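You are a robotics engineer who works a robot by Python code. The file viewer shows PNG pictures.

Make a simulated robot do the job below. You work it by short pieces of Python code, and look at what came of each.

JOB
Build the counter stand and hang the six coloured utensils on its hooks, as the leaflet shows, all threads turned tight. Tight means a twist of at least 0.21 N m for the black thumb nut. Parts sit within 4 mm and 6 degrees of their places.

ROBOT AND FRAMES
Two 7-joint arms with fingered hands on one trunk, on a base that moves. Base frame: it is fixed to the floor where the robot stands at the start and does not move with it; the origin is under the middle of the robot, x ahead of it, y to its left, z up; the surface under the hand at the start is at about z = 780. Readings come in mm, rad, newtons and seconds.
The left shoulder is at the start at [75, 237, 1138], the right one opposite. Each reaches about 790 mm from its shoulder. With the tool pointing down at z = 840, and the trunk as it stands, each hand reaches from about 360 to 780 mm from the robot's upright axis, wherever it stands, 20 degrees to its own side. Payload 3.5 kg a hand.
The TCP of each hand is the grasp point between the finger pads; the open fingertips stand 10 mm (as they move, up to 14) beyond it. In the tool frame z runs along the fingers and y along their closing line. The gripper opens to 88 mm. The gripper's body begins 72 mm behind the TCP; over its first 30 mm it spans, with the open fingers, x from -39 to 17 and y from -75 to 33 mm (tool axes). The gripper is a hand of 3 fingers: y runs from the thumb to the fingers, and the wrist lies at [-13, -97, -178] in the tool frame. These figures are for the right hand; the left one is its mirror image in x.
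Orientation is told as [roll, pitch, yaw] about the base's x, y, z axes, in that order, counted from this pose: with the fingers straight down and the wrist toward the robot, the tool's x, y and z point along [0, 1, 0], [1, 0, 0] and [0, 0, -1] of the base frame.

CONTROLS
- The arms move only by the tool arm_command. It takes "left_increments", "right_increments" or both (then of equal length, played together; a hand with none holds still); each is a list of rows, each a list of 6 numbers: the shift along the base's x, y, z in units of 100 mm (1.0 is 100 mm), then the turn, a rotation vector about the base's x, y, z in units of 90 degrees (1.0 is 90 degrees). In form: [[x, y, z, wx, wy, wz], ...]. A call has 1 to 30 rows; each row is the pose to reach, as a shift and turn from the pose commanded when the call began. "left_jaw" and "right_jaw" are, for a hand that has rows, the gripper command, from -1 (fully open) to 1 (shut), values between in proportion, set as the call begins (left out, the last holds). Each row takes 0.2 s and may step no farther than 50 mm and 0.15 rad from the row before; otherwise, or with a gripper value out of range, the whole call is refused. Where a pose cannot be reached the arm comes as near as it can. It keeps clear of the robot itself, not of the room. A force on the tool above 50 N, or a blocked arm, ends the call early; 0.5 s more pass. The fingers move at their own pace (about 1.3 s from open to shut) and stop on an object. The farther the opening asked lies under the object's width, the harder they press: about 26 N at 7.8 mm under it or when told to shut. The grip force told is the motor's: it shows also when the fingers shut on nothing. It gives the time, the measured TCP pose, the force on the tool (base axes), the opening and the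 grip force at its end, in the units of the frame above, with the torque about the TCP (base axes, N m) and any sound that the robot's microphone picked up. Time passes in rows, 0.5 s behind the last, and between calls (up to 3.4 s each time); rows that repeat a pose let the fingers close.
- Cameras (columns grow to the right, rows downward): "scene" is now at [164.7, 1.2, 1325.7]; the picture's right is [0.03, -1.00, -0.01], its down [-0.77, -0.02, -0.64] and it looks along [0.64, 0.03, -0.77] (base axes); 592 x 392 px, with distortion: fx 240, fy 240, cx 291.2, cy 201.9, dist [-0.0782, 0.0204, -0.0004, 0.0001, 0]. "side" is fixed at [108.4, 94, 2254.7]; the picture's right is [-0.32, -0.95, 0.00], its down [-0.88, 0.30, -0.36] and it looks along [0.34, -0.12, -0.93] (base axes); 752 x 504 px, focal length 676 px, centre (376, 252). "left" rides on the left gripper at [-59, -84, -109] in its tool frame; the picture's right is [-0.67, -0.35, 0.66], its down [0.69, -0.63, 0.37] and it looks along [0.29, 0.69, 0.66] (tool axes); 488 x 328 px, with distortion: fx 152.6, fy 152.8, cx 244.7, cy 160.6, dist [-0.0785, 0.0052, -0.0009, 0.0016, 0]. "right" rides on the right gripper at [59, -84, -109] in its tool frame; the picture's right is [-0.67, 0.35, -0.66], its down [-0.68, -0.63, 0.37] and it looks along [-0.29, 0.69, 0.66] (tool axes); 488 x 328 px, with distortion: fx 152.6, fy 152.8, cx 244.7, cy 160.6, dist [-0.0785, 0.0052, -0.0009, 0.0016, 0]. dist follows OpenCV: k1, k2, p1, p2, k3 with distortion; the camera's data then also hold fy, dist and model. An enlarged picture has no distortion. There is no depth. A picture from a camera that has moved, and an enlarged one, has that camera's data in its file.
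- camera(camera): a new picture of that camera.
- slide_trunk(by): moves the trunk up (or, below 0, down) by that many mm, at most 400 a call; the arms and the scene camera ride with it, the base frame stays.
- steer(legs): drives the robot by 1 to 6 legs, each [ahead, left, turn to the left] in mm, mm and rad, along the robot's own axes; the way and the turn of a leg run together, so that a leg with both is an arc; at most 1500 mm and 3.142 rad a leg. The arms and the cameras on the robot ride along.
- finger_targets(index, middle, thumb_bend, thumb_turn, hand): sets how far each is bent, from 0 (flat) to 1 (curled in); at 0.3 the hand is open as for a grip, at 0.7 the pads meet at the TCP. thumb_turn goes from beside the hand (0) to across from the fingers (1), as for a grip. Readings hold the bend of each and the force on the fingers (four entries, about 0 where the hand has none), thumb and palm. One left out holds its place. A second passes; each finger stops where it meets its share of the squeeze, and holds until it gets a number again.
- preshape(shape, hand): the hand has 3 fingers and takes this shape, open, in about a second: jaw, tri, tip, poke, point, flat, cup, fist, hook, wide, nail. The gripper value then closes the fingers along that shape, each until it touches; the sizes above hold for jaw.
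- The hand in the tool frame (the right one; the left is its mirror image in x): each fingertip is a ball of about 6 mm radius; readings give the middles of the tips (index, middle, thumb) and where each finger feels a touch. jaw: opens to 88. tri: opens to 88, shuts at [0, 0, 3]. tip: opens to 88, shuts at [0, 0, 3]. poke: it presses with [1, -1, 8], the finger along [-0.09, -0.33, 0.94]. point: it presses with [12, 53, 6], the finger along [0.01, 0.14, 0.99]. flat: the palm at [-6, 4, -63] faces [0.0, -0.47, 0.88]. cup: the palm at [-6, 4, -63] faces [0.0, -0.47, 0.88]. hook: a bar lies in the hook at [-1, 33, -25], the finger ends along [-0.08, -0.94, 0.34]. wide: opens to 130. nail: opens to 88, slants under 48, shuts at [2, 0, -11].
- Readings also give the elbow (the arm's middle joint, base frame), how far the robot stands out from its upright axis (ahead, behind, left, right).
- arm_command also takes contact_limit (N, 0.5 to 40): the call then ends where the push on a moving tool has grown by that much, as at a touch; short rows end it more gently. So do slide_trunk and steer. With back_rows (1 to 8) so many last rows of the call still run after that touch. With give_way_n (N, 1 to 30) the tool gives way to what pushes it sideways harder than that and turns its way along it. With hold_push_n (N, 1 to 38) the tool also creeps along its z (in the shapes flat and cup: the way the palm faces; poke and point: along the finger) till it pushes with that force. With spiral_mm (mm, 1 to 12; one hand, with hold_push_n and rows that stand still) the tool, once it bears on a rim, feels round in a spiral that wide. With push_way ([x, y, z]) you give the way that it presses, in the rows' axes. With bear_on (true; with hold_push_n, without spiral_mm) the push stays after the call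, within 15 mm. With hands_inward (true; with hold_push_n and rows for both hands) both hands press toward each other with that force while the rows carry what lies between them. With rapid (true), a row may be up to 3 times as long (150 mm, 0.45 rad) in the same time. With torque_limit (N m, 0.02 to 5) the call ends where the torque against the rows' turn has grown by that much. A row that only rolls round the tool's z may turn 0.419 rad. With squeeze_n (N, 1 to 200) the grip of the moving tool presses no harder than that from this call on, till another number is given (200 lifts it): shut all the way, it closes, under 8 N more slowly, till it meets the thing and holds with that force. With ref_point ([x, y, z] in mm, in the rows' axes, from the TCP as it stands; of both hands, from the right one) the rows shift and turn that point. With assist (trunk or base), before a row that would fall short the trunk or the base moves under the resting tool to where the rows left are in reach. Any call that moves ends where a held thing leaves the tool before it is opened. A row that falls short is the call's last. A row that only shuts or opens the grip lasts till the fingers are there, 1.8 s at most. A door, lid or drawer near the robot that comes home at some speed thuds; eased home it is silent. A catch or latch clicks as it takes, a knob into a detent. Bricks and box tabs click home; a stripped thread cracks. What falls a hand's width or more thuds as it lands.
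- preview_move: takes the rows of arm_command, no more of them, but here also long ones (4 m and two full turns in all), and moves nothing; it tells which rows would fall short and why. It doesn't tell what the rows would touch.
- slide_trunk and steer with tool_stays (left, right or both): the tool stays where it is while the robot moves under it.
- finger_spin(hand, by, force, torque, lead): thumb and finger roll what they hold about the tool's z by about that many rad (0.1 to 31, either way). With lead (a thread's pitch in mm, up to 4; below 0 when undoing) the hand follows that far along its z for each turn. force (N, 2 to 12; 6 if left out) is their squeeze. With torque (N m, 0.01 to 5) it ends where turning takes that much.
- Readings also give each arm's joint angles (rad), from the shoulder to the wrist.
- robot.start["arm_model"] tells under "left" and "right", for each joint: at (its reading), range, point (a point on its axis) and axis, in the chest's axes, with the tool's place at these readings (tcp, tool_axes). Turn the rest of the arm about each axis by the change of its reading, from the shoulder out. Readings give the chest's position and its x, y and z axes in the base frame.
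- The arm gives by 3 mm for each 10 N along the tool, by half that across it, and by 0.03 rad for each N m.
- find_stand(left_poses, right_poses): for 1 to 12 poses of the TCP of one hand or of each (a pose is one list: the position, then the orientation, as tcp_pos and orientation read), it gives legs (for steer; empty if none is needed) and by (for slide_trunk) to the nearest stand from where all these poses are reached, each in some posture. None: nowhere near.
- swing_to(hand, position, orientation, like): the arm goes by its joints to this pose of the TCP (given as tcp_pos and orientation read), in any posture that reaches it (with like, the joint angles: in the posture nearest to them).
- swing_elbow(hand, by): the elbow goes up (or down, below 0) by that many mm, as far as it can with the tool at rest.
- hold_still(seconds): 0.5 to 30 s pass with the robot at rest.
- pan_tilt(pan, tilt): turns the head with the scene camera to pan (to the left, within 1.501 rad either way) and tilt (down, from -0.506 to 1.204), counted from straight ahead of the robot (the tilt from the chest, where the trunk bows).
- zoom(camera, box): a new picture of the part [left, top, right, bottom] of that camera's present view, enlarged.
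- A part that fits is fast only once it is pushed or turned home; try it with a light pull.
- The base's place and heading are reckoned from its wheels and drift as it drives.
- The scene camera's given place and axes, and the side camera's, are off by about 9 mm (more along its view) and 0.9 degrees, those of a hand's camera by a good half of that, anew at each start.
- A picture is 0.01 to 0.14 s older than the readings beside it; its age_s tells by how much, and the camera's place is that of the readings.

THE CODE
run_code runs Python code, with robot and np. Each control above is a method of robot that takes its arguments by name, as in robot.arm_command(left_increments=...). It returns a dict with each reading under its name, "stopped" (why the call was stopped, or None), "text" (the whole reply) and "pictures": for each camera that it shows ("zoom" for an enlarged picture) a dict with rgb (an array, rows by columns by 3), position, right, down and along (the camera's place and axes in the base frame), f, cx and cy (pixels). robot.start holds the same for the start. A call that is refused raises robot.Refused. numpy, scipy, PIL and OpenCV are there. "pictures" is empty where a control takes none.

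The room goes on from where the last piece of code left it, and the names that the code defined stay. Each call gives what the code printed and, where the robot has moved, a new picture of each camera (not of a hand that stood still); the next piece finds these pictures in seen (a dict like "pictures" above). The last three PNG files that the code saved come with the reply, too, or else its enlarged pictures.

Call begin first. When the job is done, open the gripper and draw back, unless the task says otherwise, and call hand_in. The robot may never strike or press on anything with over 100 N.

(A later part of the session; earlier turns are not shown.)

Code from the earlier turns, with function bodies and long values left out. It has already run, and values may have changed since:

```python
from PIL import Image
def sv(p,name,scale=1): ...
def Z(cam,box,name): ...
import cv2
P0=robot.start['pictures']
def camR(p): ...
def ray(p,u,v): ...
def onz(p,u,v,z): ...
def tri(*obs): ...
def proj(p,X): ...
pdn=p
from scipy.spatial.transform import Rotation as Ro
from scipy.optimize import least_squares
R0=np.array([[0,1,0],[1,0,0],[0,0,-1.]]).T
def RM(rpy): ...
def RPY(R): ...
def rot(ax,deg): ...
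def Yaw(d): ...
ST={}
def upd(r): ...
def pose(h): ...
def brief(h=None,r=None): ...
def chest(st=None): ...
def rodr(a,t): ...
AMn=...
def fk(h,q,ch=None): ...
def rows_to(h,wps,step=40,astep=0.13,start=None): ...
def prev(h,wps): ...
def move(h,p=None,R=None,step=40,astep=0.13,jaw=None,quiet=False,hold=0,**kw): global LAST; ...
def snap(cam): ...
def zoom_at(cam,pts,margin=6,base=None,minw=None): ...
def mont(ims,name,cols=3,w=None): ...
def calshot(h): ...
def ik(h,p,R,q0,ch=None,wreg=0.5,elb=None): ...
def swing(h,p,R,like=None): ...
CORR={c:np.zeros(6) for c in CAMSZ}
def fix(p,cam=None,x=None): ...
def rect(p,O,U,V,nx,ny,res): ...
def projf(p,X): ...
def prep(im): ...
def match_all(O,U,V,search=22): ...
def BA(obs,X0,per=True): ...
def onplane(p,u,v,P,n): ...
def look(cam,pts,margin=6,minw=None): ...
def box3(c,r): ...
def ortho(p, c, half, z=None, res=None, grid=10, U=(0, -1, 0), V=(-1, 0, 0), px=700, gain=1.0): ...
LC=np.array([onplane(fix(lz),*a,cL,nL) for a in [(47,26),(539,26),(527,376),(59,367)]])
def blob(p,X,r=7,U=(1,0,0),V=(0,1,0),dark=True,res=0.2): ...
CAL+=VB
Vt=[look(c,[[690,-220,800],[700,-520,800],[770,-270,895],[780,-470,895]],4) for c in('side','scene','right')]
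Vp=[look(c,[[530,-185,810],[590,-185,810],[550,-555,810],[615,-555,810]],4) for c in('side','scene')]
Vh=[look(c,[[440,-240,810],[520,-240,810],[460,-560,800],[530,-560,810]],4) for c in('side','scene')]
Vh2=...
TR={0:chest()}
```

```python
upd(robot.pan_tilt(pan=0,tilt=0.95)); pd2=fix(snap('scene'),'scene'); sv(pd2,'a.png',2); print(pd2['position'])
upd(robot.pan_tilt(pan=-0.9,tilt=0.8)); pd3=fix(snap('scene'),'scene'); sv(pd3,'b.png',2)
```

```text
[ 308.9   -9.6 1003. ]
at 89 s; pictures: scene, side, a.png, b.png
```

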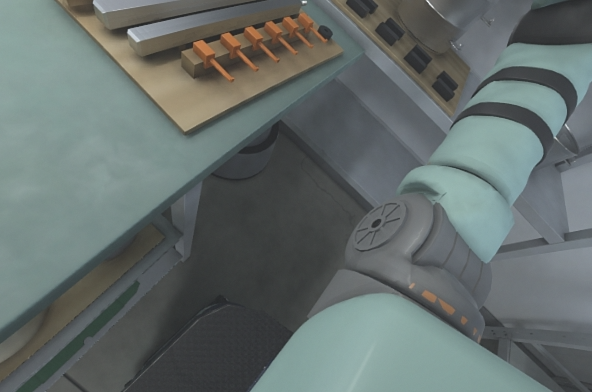

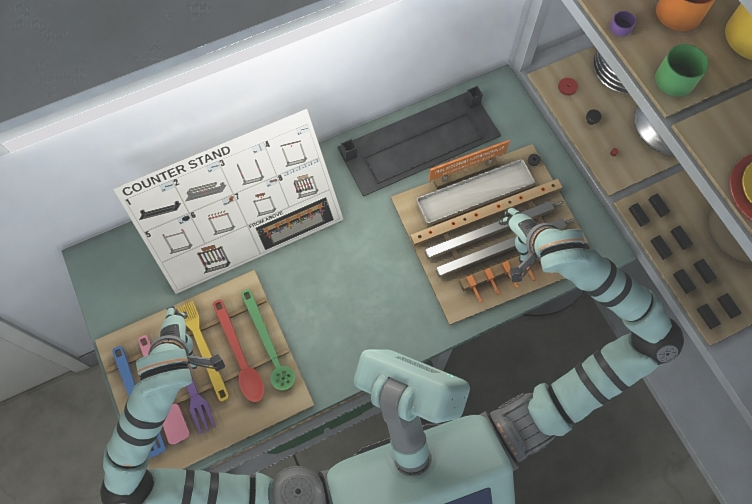

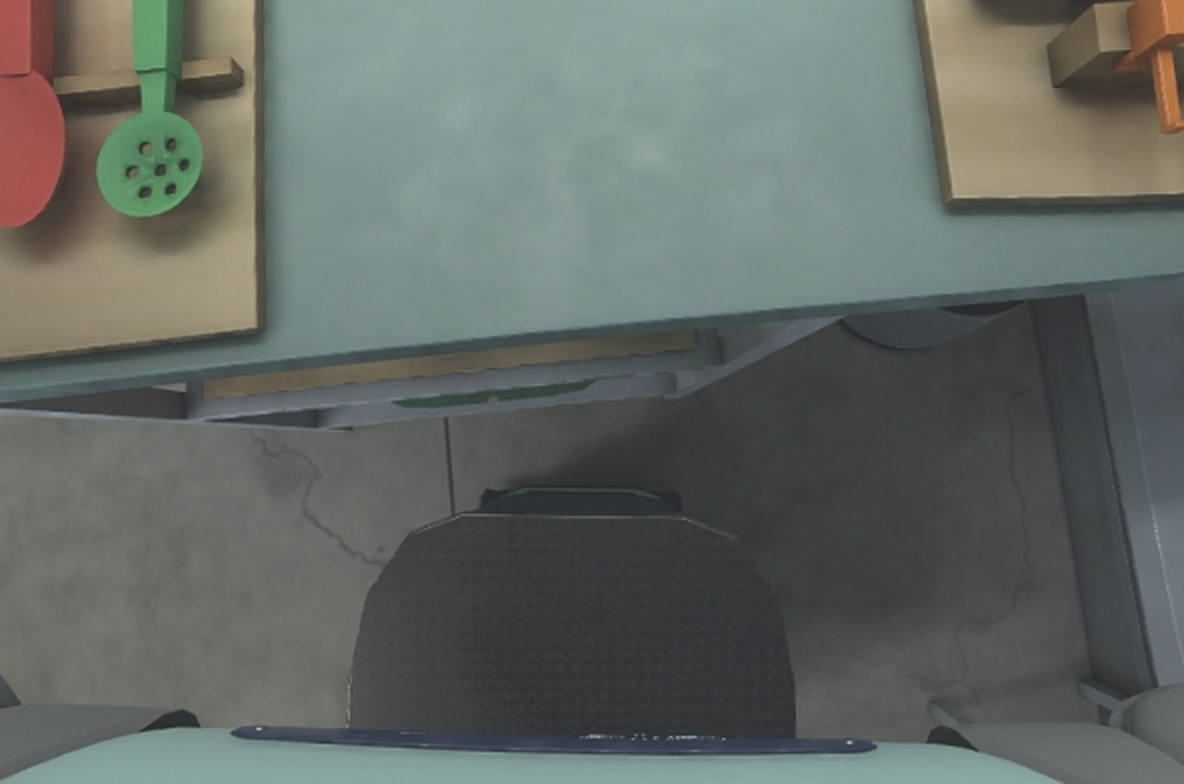

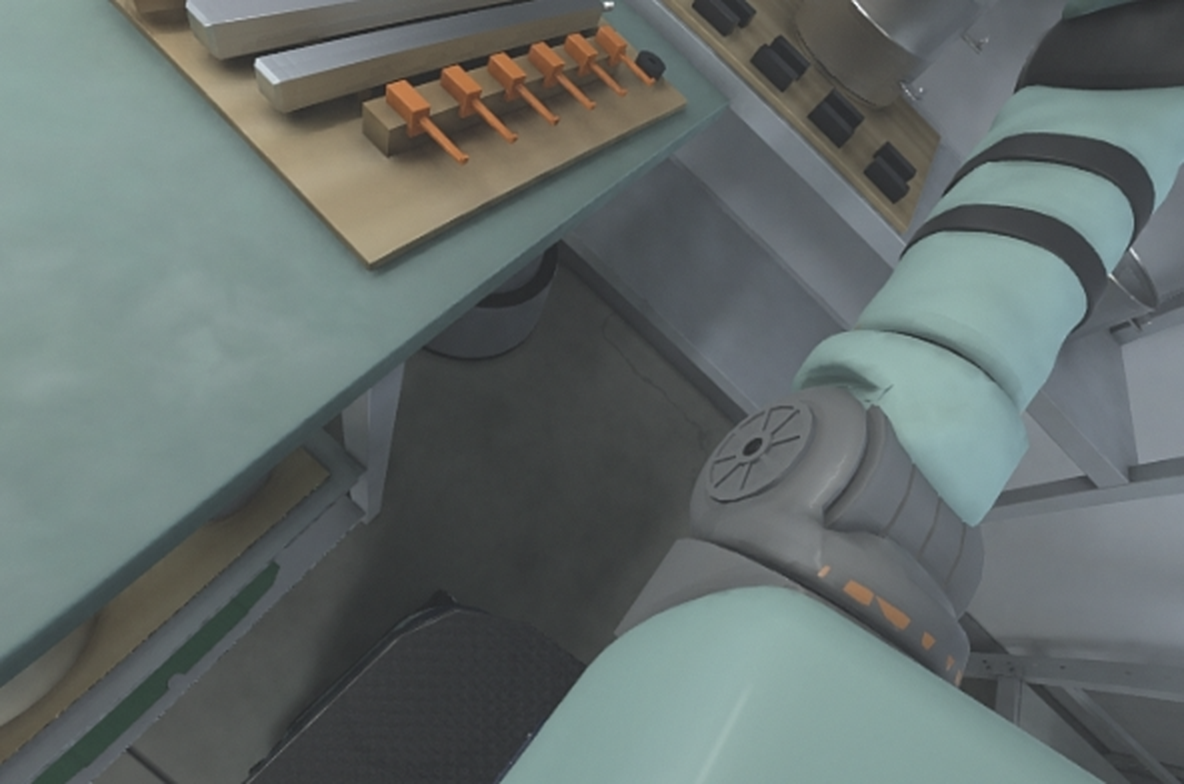

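```python
pd1=fix(pdn,'scene')
def T2(a,b): return tri((pd1,a[0]/2,a[1]/2),(pd2,b[0]/2,b[1]/2))
print('deck FL',T2((480,430),(460,515)),'FR',T2((680,430),(683,516)))
print('leg foot',T2((652,398),(672,398)))
print('shelf rail corner',T2((665,350),(718,366)))
for z in (100,200,300): print(z,onz(pd2,482/2,490/2,z),onz(pd2,682/2,492/2,z))
zd=T2((480,430),(460,515))[0][2]
print([onz(pd2,u/2,v/2,zd) for u,v in[(350,700),(795,700),(410,535),(740,540)]])
print('shelf low',onz(pd2,1030/2,300/2,100),onz(pd2,1090/2,680/2,100))
sf=fix(snap('side'),'side')
print('shelf edge z780',[onz(sf,*uv,780) for uv in[(525,78),(620,230),(745,420)]])
print('upper shelf',tri((sf,565,5),(fix(P0['scene'],'scene'),505,40)))
for z in (1150,1200,1250): print(z,onz(sf,563,5,z),onz(sf,745,260,z),onz(fix(P0['scene'],'scene'),505,40,z),onz(fix(P0['scene'],'scene'),590,80,z))
```

```text
deck FL (array([237.4, 141.2, 515.6]), [23.2, 23.2]) FR (array([ 240.5, -131.6,  534.7]), [27.4, 27.4])
leg foot (array([ 405.3, -184. ,   29.4]), [0.9, 0.9])
shelf rail corner (array([ 393.9, -149.7,  484.7]), [3.5, 3.5])
100 [220.7 185.  100. ] [ 222.  -189.2  100. ]
200 [230.4 163.5 200. ] [ 231.6 -169.3  200. ]
300 [240.2 141.9 300. ] [ 241.2 -149.4  300. ]
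[array([ 45.4, 227.1, 515.6]), array([  53.8, -222.3,  515.6]), array([214.3, 168.2, 515.6]), array([ 214.3, -165.4,  515.6])]
shelf low [ 606.6 -906.1  100. ] [-136.3 -982.3  100. ]
shelf edge z780 [array([ 975.2, -613. ,  780. ]), array([ 511.2, -651.3,  780. ]), array([  30.1, -703.1,  780. ])]
upper shelf (array([ 920.9, -580.2, 1124.3]), [21.0, 21.0])
1150 [ 893.6 -579.2 1150. ] [ 289.1 -642.4 1150. ] [ 827.1 -486.6 1150. ] [ 608.6 -517.7 1150. ]
1200 [ 858.2 -548.7 1200. ] [ 281.2 -609.1 1200. ] [ 637.2 -349.4 1200. ] [ 481.4 -371.6 1200. ]
1250 [ 822.7 -518.3 1250. ] [ 273.3 -575.7 1250. ] [ 447.4 -212.2 1250. ] [ 354.3 -225.5 1250. ]
at 89 s; pictures: none, as the robot has not moved
```

```python
upd(robot.slide_trunk(by=210,tool_stays='both')); upd(robot.pan_tilt(pan=0,tilt=0.7)); print(ST['trunk travel left (down, up)'],ST['chest position'])
TT=np.array([0,-70,-140,-210.])
def chest_at(x,y,hd,t):
    cx=np.polyval(np.polyfit(TT,[TR[i][0][0]+2 for i in range(4)],2),t); cz=np.polyval(np.polyfit(TT,[TR[i][0][2] for i in range(4)],2),t)
    pit=np.polyval(np.polyfit(TT,[np.degrees(np.arcsin(-TR[i][1][2,0])) for i in range(4)],2),t)
    Rz=rot('z',hd); return np.array([x,y,0])+Rz@np.array([cx,0,cz]),Rz@rot('y',pit)
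TA=6.5
def W(Xp,Yp,z=0): return rot('z',TA)@np.array([Xp,Yp,z])
def Tb(p): return rot('z',-TA)@np.array(p,float)
QN=np.array([0.9,0.9,-0.3,1.6,1.6,-1.6,1.0])
def chk(h,p,R,ch,q0=QN,label=''):
    q,e=ik(h,p,R,q0,ch,wreg=2); pts=fk(h,q,ch)[2]; m=AMn[h]['rng']
    print(label,h,'err %.1f'%e,'q',np.round(q,2).tolist(),'elbow(T)',Tb(pts[3]).round(),'marg %.2f'%min((q-m[:,0]).min(),(m[:,1]-q).min()))
    return q
SL=np.array([908.5,-113.7,832]);SR=np.array([948.5,-455.5,832])
for Xp,Yp,hd,t in[(115,-230,6.5,-140),(115,-230,6.5,-180),(110,-210,0,-160),(115,-270,6.5,-160)]:
    c=W(Xp,Yp); ch=chest_at(c[0],c[1],hd,t); print(Xp,Yp,hd,t)
    for pit in(0,10):
        chk('left',SL-[0,0,18],rot('z',6.7)@rot('y',-pit)@R0,ch,label=pit); chk('right',SR-[0,0,18],rot('z',6.7)@rot('y',-pit)@R0,ch,label=pit)
print('final')
for x,y,hd,t in[(0,0,0,0),(-20,60,-20,0),(0,100,-30,0),(30,100,-30,-60)]:
    ch=chest_at(x,y,hd,t); print(x,y,hd,t)
    chk('left',[705,74,815],Yaw(-47),ch); chk('right',[443,-152,815],Yaw(-47),ch)
```

```text
[-213.0, 242.0] [19.9, 0.2, 1134.7]
115 -230 6.5 -140
0 left err 0.1 q [1.79, 0.27, -0.7, 0.71, 1.03, -1.53, 1.14] elbow(T) [557. -46. 943.] marg 0.67
0 right err 0.1 q [1.45, 0.85, -0.42, 0.98, 1.29, -1.51, 0.64] elbow(T) [ 519. -606.  914.] marg 0.94
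10 left err 0.0 q [1.66, 0.33, -0.7, 0.99, 0.85, -1.52, 1.27] elbow(T) [554. -17. 908.] marg 0.73
10 right err 0.0 q [1.3, 0.9, -0.37, 1.19, 1.16, -1.34, 0.69] elbow(T) [ 496. -631.  888.] marg 1.16
115 -230 6.5 -180
0 left err 0.1 q [1.87, 0.35, -0.63, 0.91, 1.12, -1.79, 1.27] elbow(T) [584. -30. 897.] marg 0.75
0 right err 0.0 q [1.54, 0.94, -0.36, 1.13, 1.38, -1.71, 0.77] elbow(T) [ 536. -621.  874.] marg 1.09
10 left err 0.0 q [1.76, 0.39, -0.64, 1.15, 0.95, -1.75, 1.35] elbow(T) [581.  -9. 866.] marg 0.79
10 right err 0.0 q [1.4, 0.98, -0.3, 1.33, 1.25, -1.53, 0.79] elbow(T) [ 515. -643.  849.] marg 1.19
110 -210 0 -160
0 left err 0.0 q [1.72, 0.45, -0.61, 1.0, 1.1, -1.79, 1.32] elbow(T) [590. -21. 902.] marg 0.85
0 right err 0.1 q [1.68, 0.72, -0.48, 0.76, 1.28, -1.48, 0.53] elbow(T) [ 516. -578.  919.] marg 0.72
10 left err 0.0 q [1.62, 0.48, -0.61, 1.21, 0.92, -1.74, 1.38] elbow(T) [585.  -1. 873.] marg 0.88
10 right err 0.0 q [1.52, 0.78, -0.44, 1.04, 1.17, -1.34, 0.6] elbow(T) [ 493. -609.  884.] marg 1.00
115 -270 6.5 -160
0 left err 0.1 q [1.75, 0.41, -0.63, 0.95, 1.11, -1.72, 1.2] elbow(T) [571. -42. 906.] marg 0.81
0 right err 0.0 q [1.5, 0.85, -0.42, 1.11, 1.3, -1.65, 0.81] elbow(T) [ 534. -640.  889.] marg 1.08
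10 left err 0.0 q [1.64, 0.45, -0.62, 1.18, 0.93, -1.66, 1.27] elbow(T) [565. -20. 876.] marg 0.85
10 right err 0.0 q [1.37, 0.89, -0.37, 1.31, 1.16, -1.49, 0.84] elbow(T) [ 514. -663.  864.] marg 1.20
final
0 0 0 0
 left err 2.3 q [1.42, 0.19, -0.49, 0.23, 1.44, -1.04, -0.5] elbow(T) [ 390.  155. 1061.] marg 0.20
 right err 0.1 q [0.39, -0.03, -0.37, 2.01, 0.42, -2.57, 2.03] elbow(T) [ 130. -227.  842.] marg 0.29
-20 60 -20 0
 left err 0.1 q [0.99, 0.64, -0.46, 0.99, 1.34, -1.18, 0.06] elbow(T) [429. 249. 993.] marg 0.96
 right err 0.1 q [0.76, 0.11, -0.64, 1.68, 0.71, -2.36, 2.09] elbow(T) [ 115. -252.  891.] marg 0.50
0 100 -30 0
 left err 0.0 q [0.76, 0.83, -0.39, 1.32, 1.29, -1.21, 0.32] elbow(T) [470. 293. 978.] marg 1.19
 right err 0.1 q [0.86, 0.13, -0.77, 1.62, 0.76, -2.22, 2.01] elbow(T) [ 104. -244.  911.] marg 0.53
30 100 -30 -60
 left err 0.0 q [0.74, 0.97, -0.27, 1.68, 1.38, -1.45, 0.6] elbow(T) [516. 317. 926.] marg 0.83
 right err 0.1 q [1.29, 0.47, -1.1, 1.94, 1.52, -2.53, 2.73] elbow(T) [ 176. -351.  945.] marg 0.28
at 94 s; pictures: scene, side
```

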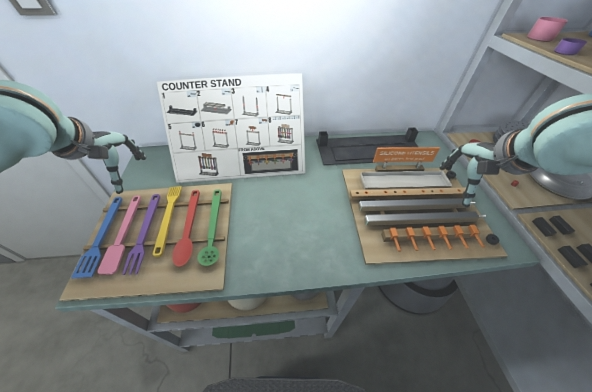

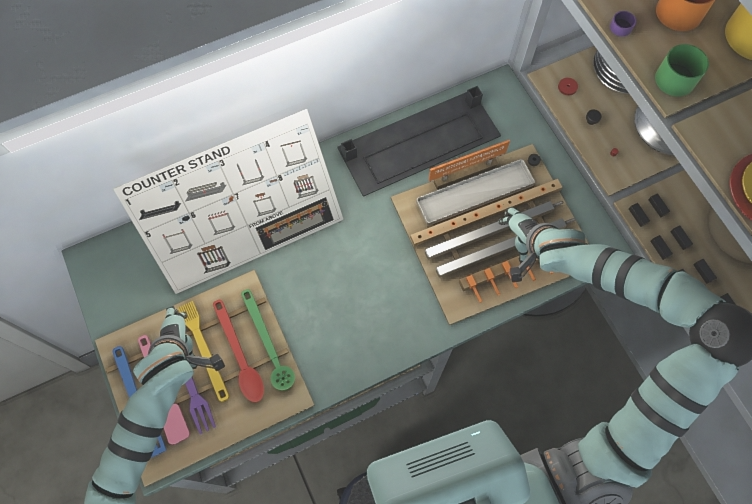

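```python
brief()
ex=rot('z',TA)@[1,0,0]; ey=rot('z',TA)@[0,1,0]
g=look('side',[W(340,150,780),W(340,-270,780),W(780,150,780),W(780,-270,780)],3)
Image.fromarray(ortho(g,W(560,-60,783),230,U=-ey,V=-ex,px=920,grid=20)).save('a.png')
eb=rot('z',6.7)
g2=look('side',[[790,-100,786],[945,-85,786],[840,-490,786],[990,-470,786]],3)
SC=(SL+SR)/2
Image.fromarray(ortho(g2,[SC[0],SC[1],786]+eb@[-50,0,0],(205,90),U=eb@[0,-1,0],V=eb@[-1,0,0],px=1435,grid=10,gain=2)).save('b.png')
```

```text
left: p=[521.1 328.2 998.5] rpy=[-0.2 -0.1 -0.2] F=[-1.  -0.4 -0.1] T=[-0.01, 0.04, 0.0] gap=87.6 grip=0.0 el=[ 200.7  511.9 1104.6] q=[0.81, 1.36, -0.38, 1.99, 1.61, -1.62, 1.23]
right: p=[ 499.6 -328.5  998.8] rpy=[-0.2 -0.2  0.1] F=[ 0.9  0.  -0.6] T=[-0.02, -0.01, 0.0] gap=87.7 grip=0.1 el=[ 168.4 -447.1 1316.3] q=[-0.44, 2.38, 0.4, 2.0, 1.65, -0.61, 1.18]
at 94 s; pictures: a.png, b.png
```

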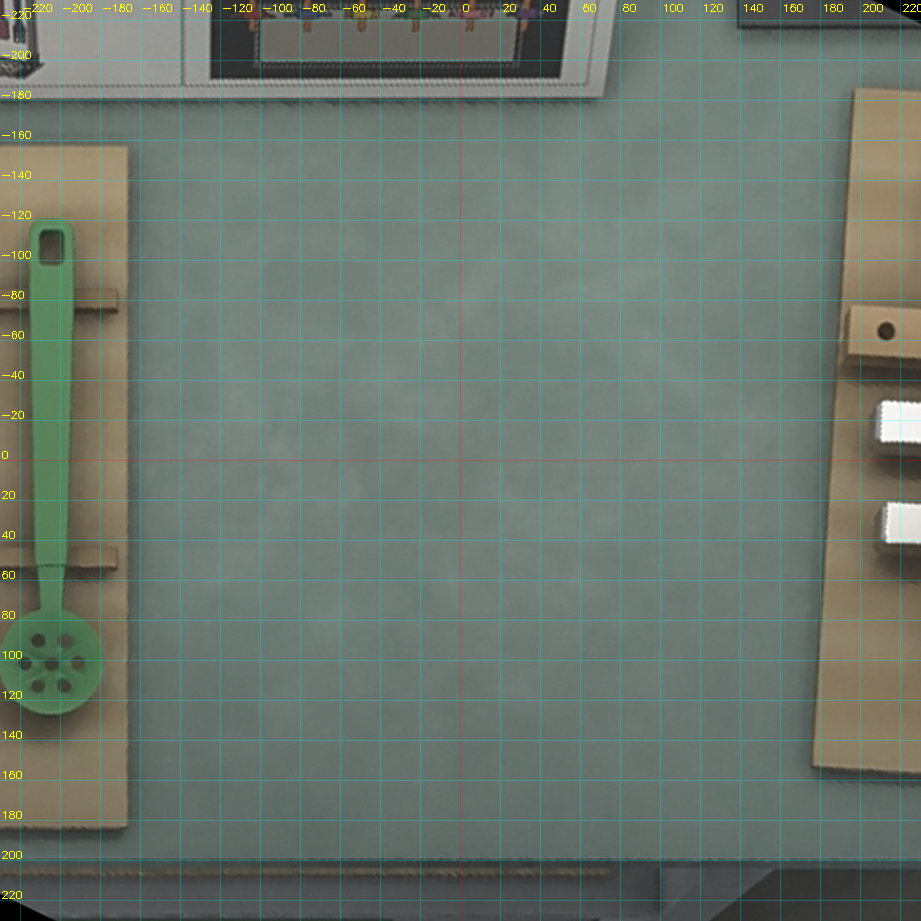

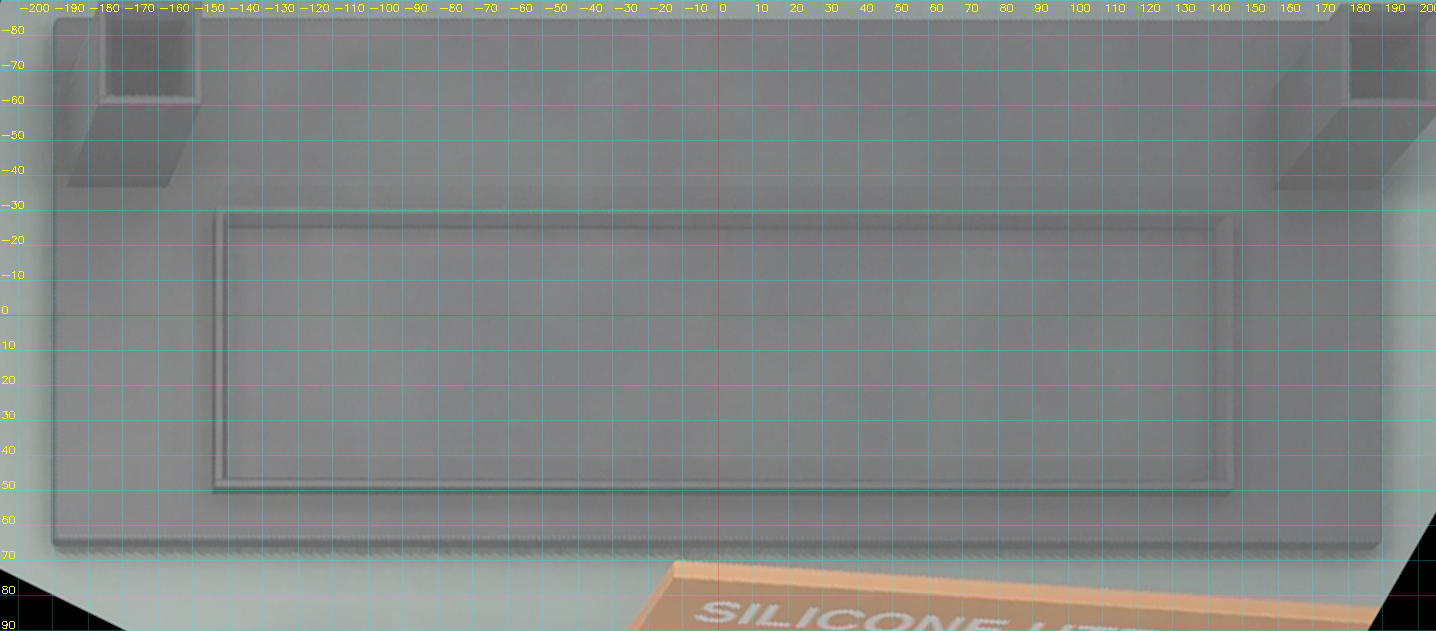

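```python
WT=np.zeros(3)  # x,y,theta(rad): world = Rz(theta)*reading + t
def wR(w=None): return rot('z',np.degrees((WT if w is None else w)[2])) if (WT if w is None else w)[2] else np.eye(3)
def wt(w=None): w=WT if w is None else w; return np.array([w[0],w[1],0.])
def pose(h): return wR()@np.array(ST[h+'_tcp_pos'],float)+wt(),wR()@RM(ST[h+'_orientation'])
def chest(st=None):
    st=st or ST; return wR()@np.array(st['chest position'],float)+wt(),wR()@np.array(st['chest axes'],float).T
def rpose():
    x,y,h=ST['robot x, y, heading']; p=wR()@[x,y,0]+wt(); return np.array([p[0],p[1],np.degrees(h+WT[2])])
def fix(p,cam=None,x=None,w=None):
    cam=cam or p['cam']; x=CORR[cam] if x is None else x
    raw=p.get('raw') or {k:np.array(p[k],float) for k in('position','right','down','along')}
    if w is None: w=p['wt'] if 'wt' in p else WT.copy()
    if cam=='side': w=np.zeros(3)
    Rr=Ro.from_matrix(camR(raw)).as_matrix(); Rn=wR(w)@Rr@Ro.from_rotvec(x[3:]/1000).as_matrix()
    q=dict(p); q['raw']=raw; q['cam']=cam; q['wt']=np.array(w); q['position']=wR(w)@(raw['position']+Rr@x[:3])+wt(w); q['right'],q['down'],q['along']=Rn.T
    return q
for p in CAL: p['wt']=np.zeros(3)
def mkrows(seq,start):
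    p0,Rs=start; Wm=wR().T
    return [[float(x) for x in list(Wm@(p-p0)/100)+list(Wm@Ro.from_matrix(R@Rs.T).as_rotvec()/(np.pi/2))] for p,R in seq]
def interp(start,wps,step,astep):
    pp,Rp=start; seq=[]
    for (p,R) in wps:
        p=np.array(p,float) if p is not None else pp; R=Rp if R is None else R
        rv=Ro.from_matrix(R@Rp.T).as_rotvec()
        n=max(1,int(np.ceil(max(np.linalg.norm(p-pp)/step,np.linalg.norm(rv)/astep))))
        seq+=[(pp+(p-pp)*i/n,Ro.from_rotvec(rv*i/n).as_matrix()@Rp) for i in range(1,n+1)]; pp,Rp=p,R
    return seq
def rows_to(h,wps,step=40,astep=0.13,start=None):
    start=start or pose(h); return mkrows(interp(start,wps,step,astep),start)
def brief(h=None):
    for hh in ([h] if h else ['left','right']):
        p,R=pose(hh)
        print(f"{hh}: p={p} rpy={np.degrees(RPY(R))} F={np.array(ST[hh+'_wrist_force'])} T={list(ST[hh+'_wrist_torque'])} gap={ST[hh+'_finger_gap']} grip={ST[hh+'_grip_force']} el={(wR()@np.array(ST[hh+'_elbow'])+wt()).round()} q={[round(float(x),2) for x in ST[hh+'_joint angles']]}")
    if ST.get('stopped'): print('STOPPED:',ST['stopped'])
def swing(h,p,R,like=None):
    a=dict(hand=h,position=[float(x) for x in wR().T@(np.array(p)-wt())],orientation=[float(x) for x in RPY(wR().T@R)])
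    if like is not None: a['like']=[float(x) for x in like]
    r=upd(robot.swing_to(**a)); brief(h); return r
def swingchk(h,p,R,q0=QN):
    q,e=ik(h,p,R,q0,wreg=2); qa=np.array(ST[h+'_joint angles']); print(np.round(q,2).tolist(),e)
    for t in np.linspace(0,1,7):
        P,Q,pts,_=fk(h,qa+(q-qa)*t); print('  tcp',P.round(),'el',pts[3].round(),'wr',pts[5].round())
    return q
# leaflet registration
U=LC[1]-LC[0]+LC[2]-LC[3];U/=np.linalg.norm(U);V=LC[3]-LC[0]+LC[2]-LC[1];V-=U*(U@V);V/=np.linalg.norm(V)
LO=LC[0]-40*U-40*V; LU,LV=U,V; LRES=0.8; LN=(630,480)
LREF=prep(rect(fix(CAL[1]),LO,LU,LV,*LN,LRES))
mk=np.zeros(LN[::-1],np.uint8); mk[70:410,70:555]=1
LF=cv2.goodFeaturesToTrack(LREF,80,0.02,22,mask=mk,blockSize=11)[:,0].astype(int)
def leafmatch(pf,search=28,w=18):
    im=prep(rect(pf,LO,LU,LV,*LN,LRES)); Xs=[];uv=[]
    for (x,y) in LF:
        T=LREF[y-w:y+w+1,x-w:x+w+1]; S=im[y-w-search:y+w+search+1,x-w-search:x+w+search+1]
        if S.shape!=(2*(w+search)+1,)*2: continue
        M=cv2.matchTemplate(S,T,cv2.TM_CCOEFF_NORMED); _,mx,_,(a,b)=cv2.minMaxLoc(M)
        if mx<0.88 or min(a,b)==0 or max(a,b)==2*search: continue
        da=0.5*(M[b,a-1]-M[b,a+1])/(M[b,a-1]-2*mx+M[b,a+1]); db=0.5*(M[b-1,a]-M[b+1,a])/(M[b-1,a]-2*mx+M[b+1,a])
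        Xs.append(LO+x*LRES*LU+y*LRES*LV); uv.append(projf(pf,LO+(x+a+da-search)*LRES*LU+(y+b+db-search)*LRES*LV)[0])
    return np.array(Xs),np.array(uv)
def register(cam='scene',apply=True):
    global WT
    p=look(cam,LC); w=WT.copy()
    for it in range(2):
        Xs,uv=leafmatch(fix(p,w=w))
        if len(Xs)<10: print('too few',len(Xs)); return
        def f(v):
            return np.concatenate([((projf(fix(p,x=CORR[cam]+v[3:],w=v[:3]*[1,1,1e-3]),Xs)-uv)/0.1).ravel(),v[3:]/[.2,.2,.5,1,1,1]])
        s_=least_squares(f,np.r_[w*[1,1,1e3],np.zeros(6)],loss='soft_l1'); w=s_.x[:3]*[1,1,1e-3]
    print('register n',len(Xs),'WT',w*[1,1,1e3],'nuis',s_.x[3:],'res %.2f'%(np.median(np.abs(s_.fun[:-6]))*0.1))
    if apply: WT=w
register(apply=False)
q=swingchk('right',[520,-230,1030],Yaw(6))
```

```text
register n 80 WT [-0.3  0.1 -0.1] nuis [ 0.   0.   0.5  0.6  0.  -0. ] res 0.03
[1.05, 1.12, -0.47, 2.04, 1.68, -1.93, 1.45] 0.030954613906319137
  tcp [ 496. -327. 1002.] el [ 169. -445. 1317.] wr [ 398. -339. 1180.]
  tcp [ 488. -390. 1033.] el [ 124. -485. 1291.] wr [ 380. -385. 1205.]
  tcp [ 477. -420. 1036.] el [ 103. -515. 1243.] wr [ 368. -412. 1207.]
  tcp [ 478. -414. 1022.] el [ 111. -532. 1186.] wr [ 373. -414. 1196.]
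  tcp [ 490. -375. 1009.] el [ 147. -529. 1134.] wr [ 391. -387. 1186.]
  tcp [ 507. -310. 1010.] el [ 204. -506. 1098.] wr [ 413. -332. 1189.]
  tcp [ 520. -230. 1030.] el [ 269. -462. 1088.] wr [ 425. -253. 1208.]
at 94 s; pictures: 235_zoom.png
```

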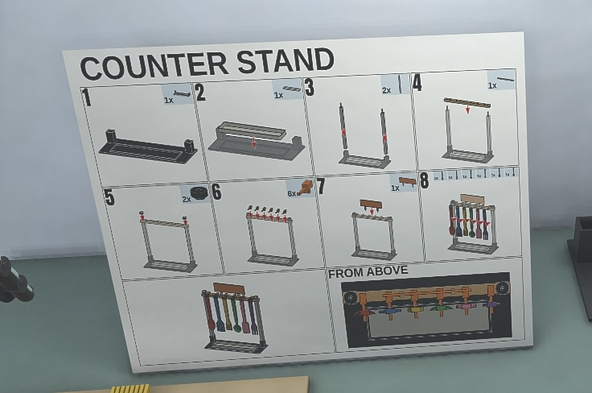

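```python
swing('right',[520,-230,1030],Yaw(6),q)
move('right',[660,-170,1020],Yaw(3))
move('left',[620,130,1050],Yaw(3))
print(ST['stands out'])
```

```text
right: p=[ 519.  -230.  1029.7] rpy=[-0.4  0.   5.9] F=[ 0.4 -0.3  0.2] T=[0.02, 0.02, 0.0] gap=87.7 grip=0.1 el=[ 266. -468. 1103.] q=[1.09, 1.17, -0.53, 2.06, 1.68, -1.88, 1.46]
right: p=[ 661.7 -171.  1020.2] rpy=[0.2 0.1 3.3] F=[-0.3 -0.7 -0.5] T=[-0.02, 0.01, -0.03] gap=87.7 grip=0.1 el=[ 352. -358. 1096.] q=[1.35, 0.74, -0.65, 1.38, 1.4, -1.78, 1.2]
left: p=[ 619.4  129.9 1048.4] rpy=[0.4 0.2 3.2] F=[-0.5 -0.2  0.5] T=[0.03, -0.02, -0.02] gap=87.6 grip=0.0 el=[ 358.  349. 1120.] q=[1.45, 0.75, -0.77, 1.55, 1.53, -1.99, 1.61]
[726.0, 230.0, 424.0, 434.0]
at 100 s; pictures: scene, right, left, side
```

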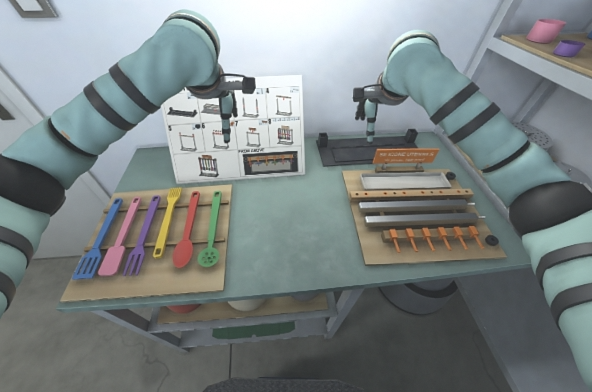

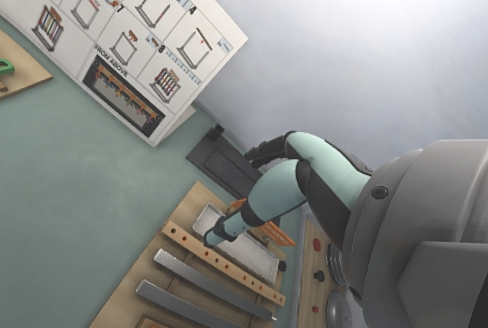

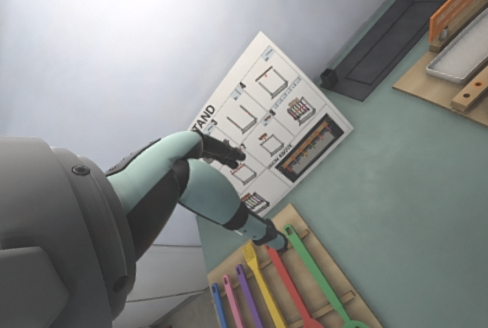

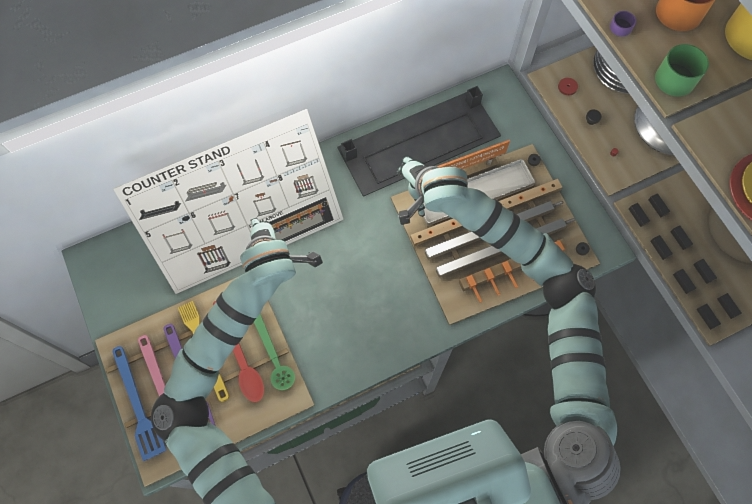

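```python
def goto(x,y,hd,turn_first=True,**kw):
    c=rpose(); dh=np.radians(hd-c[2]); legs=[]
    hh=hd if turn_first else c[2]
    d=rot('z',-hh if hh else 1e-9)@np.array([x-c[0],y-c[1],0])
    tl=[[0,0,float(dh)]] if abs(dh)>0.004 else []; ml=[[float(d[0]),float(d[1]),0]] if np.hypot(d[0],d[1])>2 else []
    legs=tl+ml if turn_first else ml+tl
    if not legs: return
    r=upd(robot.steer(legs=legs,**kw)); print('robot',rpose(),r['stopped'],ST['stands out'])
    global LAST; LAST=r
    return r
goto(60,-200,4)
r=goto(125,-200,4)
print(r['text'][:200])
upd(robot.pan_tilt(pan=0.3,tilt=0.6)); upd(robot.hold_still(seconds=0.5))
register(); print(rpose()); brief()
```

```text
robot [  63.5 -199.9    3.9] None [727.0, 256.0, 422.0, 435.0]
robot [ 123.4 -199.     4.1] None [727.0, 252.0, 424.0, 434.0]
time_s: 104.0
left_tcp_pos: [731.7, -26.5, 1048.9]
left_orientation: [0.005, 0.0, 0.127]
left_wrist_force: [-0.2, 1.3, -0.6]
left_wrist_torque: [0.02, 0.0, 0.02]
left_finger_gap: 87.6
left_grip_force:
register n 51 WT [ 1.3 -3.1 -0.7] nuis [ 0.   0.   0.   0.  -0.1  0.1] res 0.03
[ 124.2 -202.2    4.1]
left: p=[ 732.7  -30.  1049.6] rpy=[0.3 0.1 7.2] F=[ 0.6 -0.2 -0.2] T=[0.0, 0.0, -0.01] gap=87.6 grip=0.0 el=[ 455.  168. 1119.] q=[1.44, 0.75, -0.77, 1.55, 1.53, -1.99, 1.61]
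right: p=[ 795.4 -328.5 1019.7] rpy=[0.2 0.  7.1] F=[ 0.6 -0.1 -0.3] T=[0.01, 0.0, 0.02] gap=87.7 grip=0.0 el=[ 498. -533. 1094.] q=[1.34, 0.74, -0.65, 1.38, 1.4, -1.77, 1.19]
at 106 s; pictures: scene, right, left, side, 245_zoom.png
```

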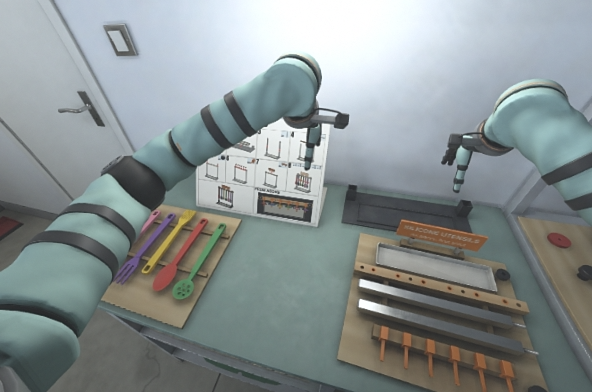

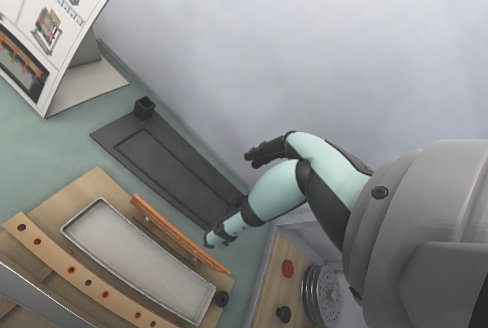

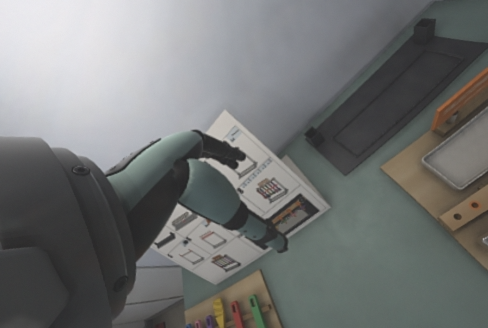

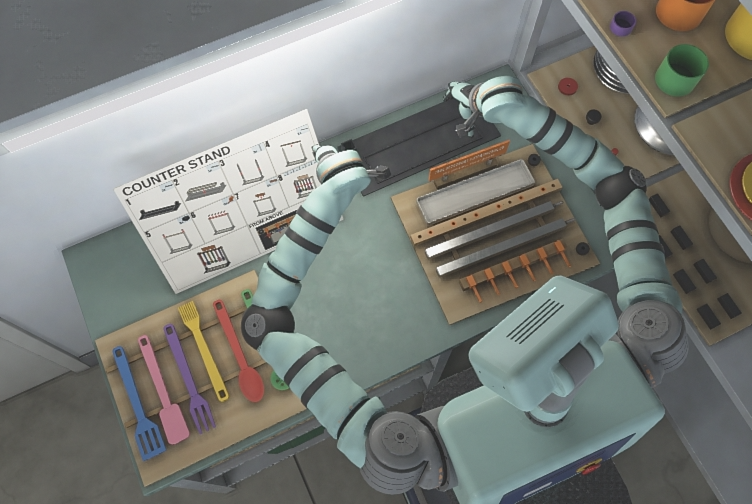

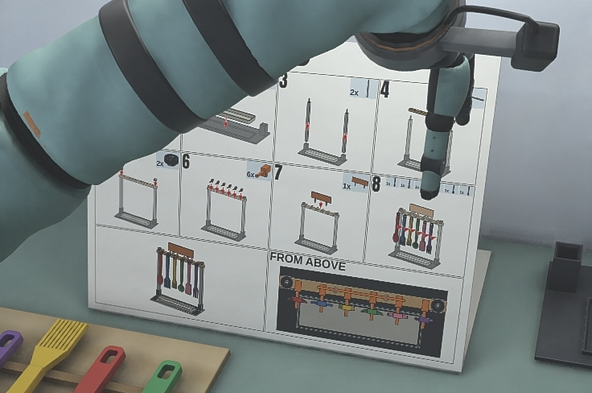

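```python
def J(gap): return float(np.clip(1-2*gap/88,-1,1))
RB=Yaw(6.5)
move('left',[790,-128,1000],RB,jaw=J(55))
move('right',[840,-380,980],RB,jaw=J(55))
r=upd(robot.slide_trunk(by=-60,tool_stays='both')); print(r['stopped'])
move('left',[850,-121,940],RB,quiet=True)
move('right',[890,-440,940],RB,quiet=True)
brief(); print(ST['stands out'],ST['trunk travel left (down, up)'],ST['left_fingertips'])
upd(robot.pan_tilt(pan=-0.1,tilt=0.45))
```

```text
left: p=[ 788.7 -128.3 1000.4] rpy=[ 0.1 -0.2  6.6] F=[ 0.5 -0.3  0.6] T=[0.0, 0.02, -0.02] gap=54.2 grip=0.0 el=[ 485.   66. 1113.] q=[1.54, 0.41, -0.86, 1.12, 1.26, -1.76, 1.48]
right: p=[ 841.7 -377.4  980.3] rpy=[0.3 0.1 6.7] F=[-0.1 -1.   0.6] T=[0.02, -0.03, 0.0] gap=54.3 grip=0.0 el=[ 497. -527. 1086.] q=[1.31, 0.72, -0.63, 1.13, 1.3, -1.55, 0.91]
None
left: p=[ 851.5 -118.9  938.4] rpy=[0.2 0.1 6.1] F=[0.1 0.  0.5] T=[0.02, 0.0, 0.0] gap=54.2 grip=0.0 el=[ 512.   35. 1061.] q=[1.7, 0.35, -0.82, 0.82, 1.21, -1.61, 1.25]
right: p=[ 890.  -438.9  939.2] rpy=[-0.3 -0.2  6.4] F=[-1.4  1.2 -0.5] T=[0.0, 0.03, 0.0] gap=54.9 grip=0.1 el=[ 522. -534. 1040.] q=[1.45, 0.78, -0.55, 0.94, 1.34, -1.52, 0.69]
[808.0, 252.0, 300.0, 433.0] [-154.0, 300.0] [[-4.7, 32.8, 4.4], [8.7, 34.2, 2.6], [-1.2, -33.7, 2.3]]
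at 114 s; pictures: scene, right, left, side
```

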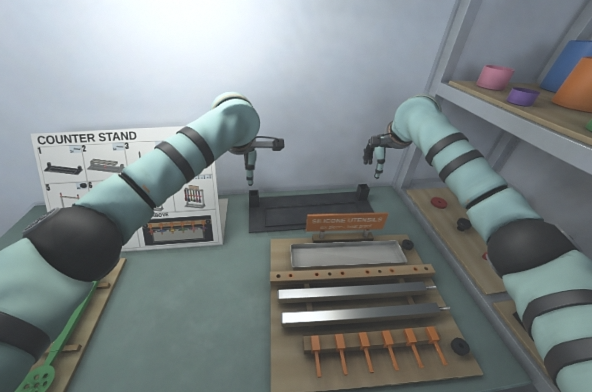

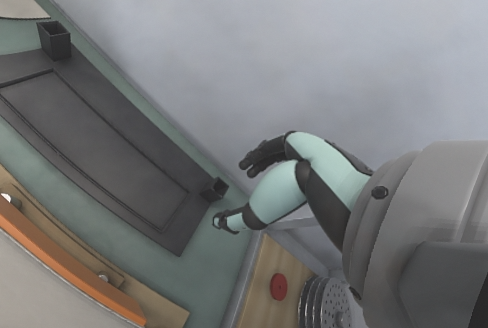

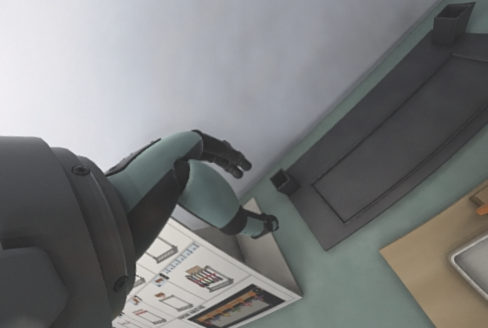

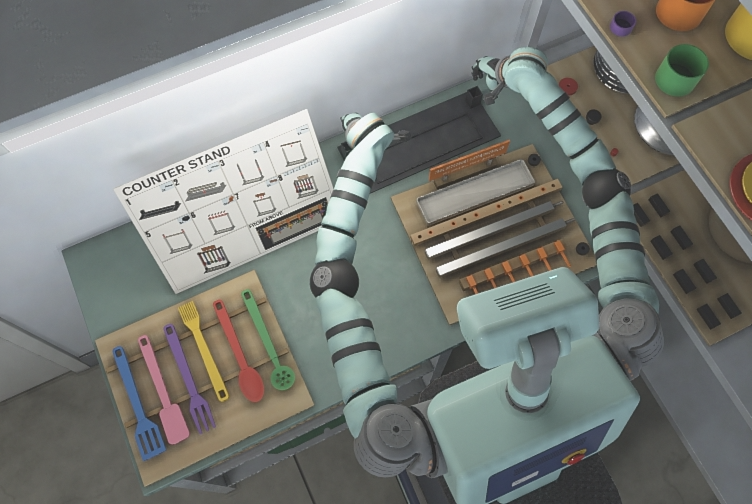

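```python
r=upd(robot.slide_trunk(by=-65,tool_stays='both',contact_limit=15)); print(r['stopped'])
move('left',SL+[0,0,35],RB,step=25,quiet=True,contact_limit=8)
move('right',SR+[0,0,35],RB,step=25,quiet=True,contact_limit=8)
brief(); print(ST['stands out'],ST['trunk travel left (down, up)'])
print(prev('left',[(SL-[0,0,22],RB)])[:200]); print(prev('right',[(SR-[0,0,22],RB)])[:200])
upd(robot.hold_still(seconds=0.5))
a=look('left',box3(SL+[0,0,10],45));b=look('right',box3(SR+[0,0,10],45))
mont([a,b,ortho(a,SL,30,px=480,gain=1.8,U=-ey,V=-ex),ortho(b,SR,30,px=480,gain=1.8,U=-ey,V=-ex)],'a.png',2)
```

```text
None
left: p=[ 909.8 -112.8  865.4] rpy=[-0.2  0.3  6.6] F=[-0.1 -0.7 -0.4] T=[-0.02, 0.01, 0.0] gap=54.2 grip=0.0 el=[ 541.   -8. 1010.] q=[1.92, 0.26, -0.8, 0.43, 1.17, -1.43, 1.02]
right: p=[ 947.4 -457.1  867.3] rpy=[ 0.3 -0.1  6.3] F=[ 0.1 -0.1 -0.3] T=[-0.02, 0.01, -0.04] gap=54.9 grip=0.0 el=[ 565. -503.  984.] q=[1.67, 0.75, -0.52, 0.62, 1.31, -1.43, 0.46]
[865.0, 251.0, 304.0, 406.0] [-89.0, 365.0]
every row is in reach
left fingertips at the last pose, as now bent (base frame): [[938.0, -111.0, 806.0], [937.0, -97.0, 807.0], [871.0, -113.0, 808.0]]
every row is in reach
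right fingertips at the last pose, as now bent (base frame): [[982.0, -443.0, 805.0], [983.0, -456.0, 805.0], [915.0, -455.0, 805.0]]
at 129 s; pictures: scene, right, left, side, a.png
```

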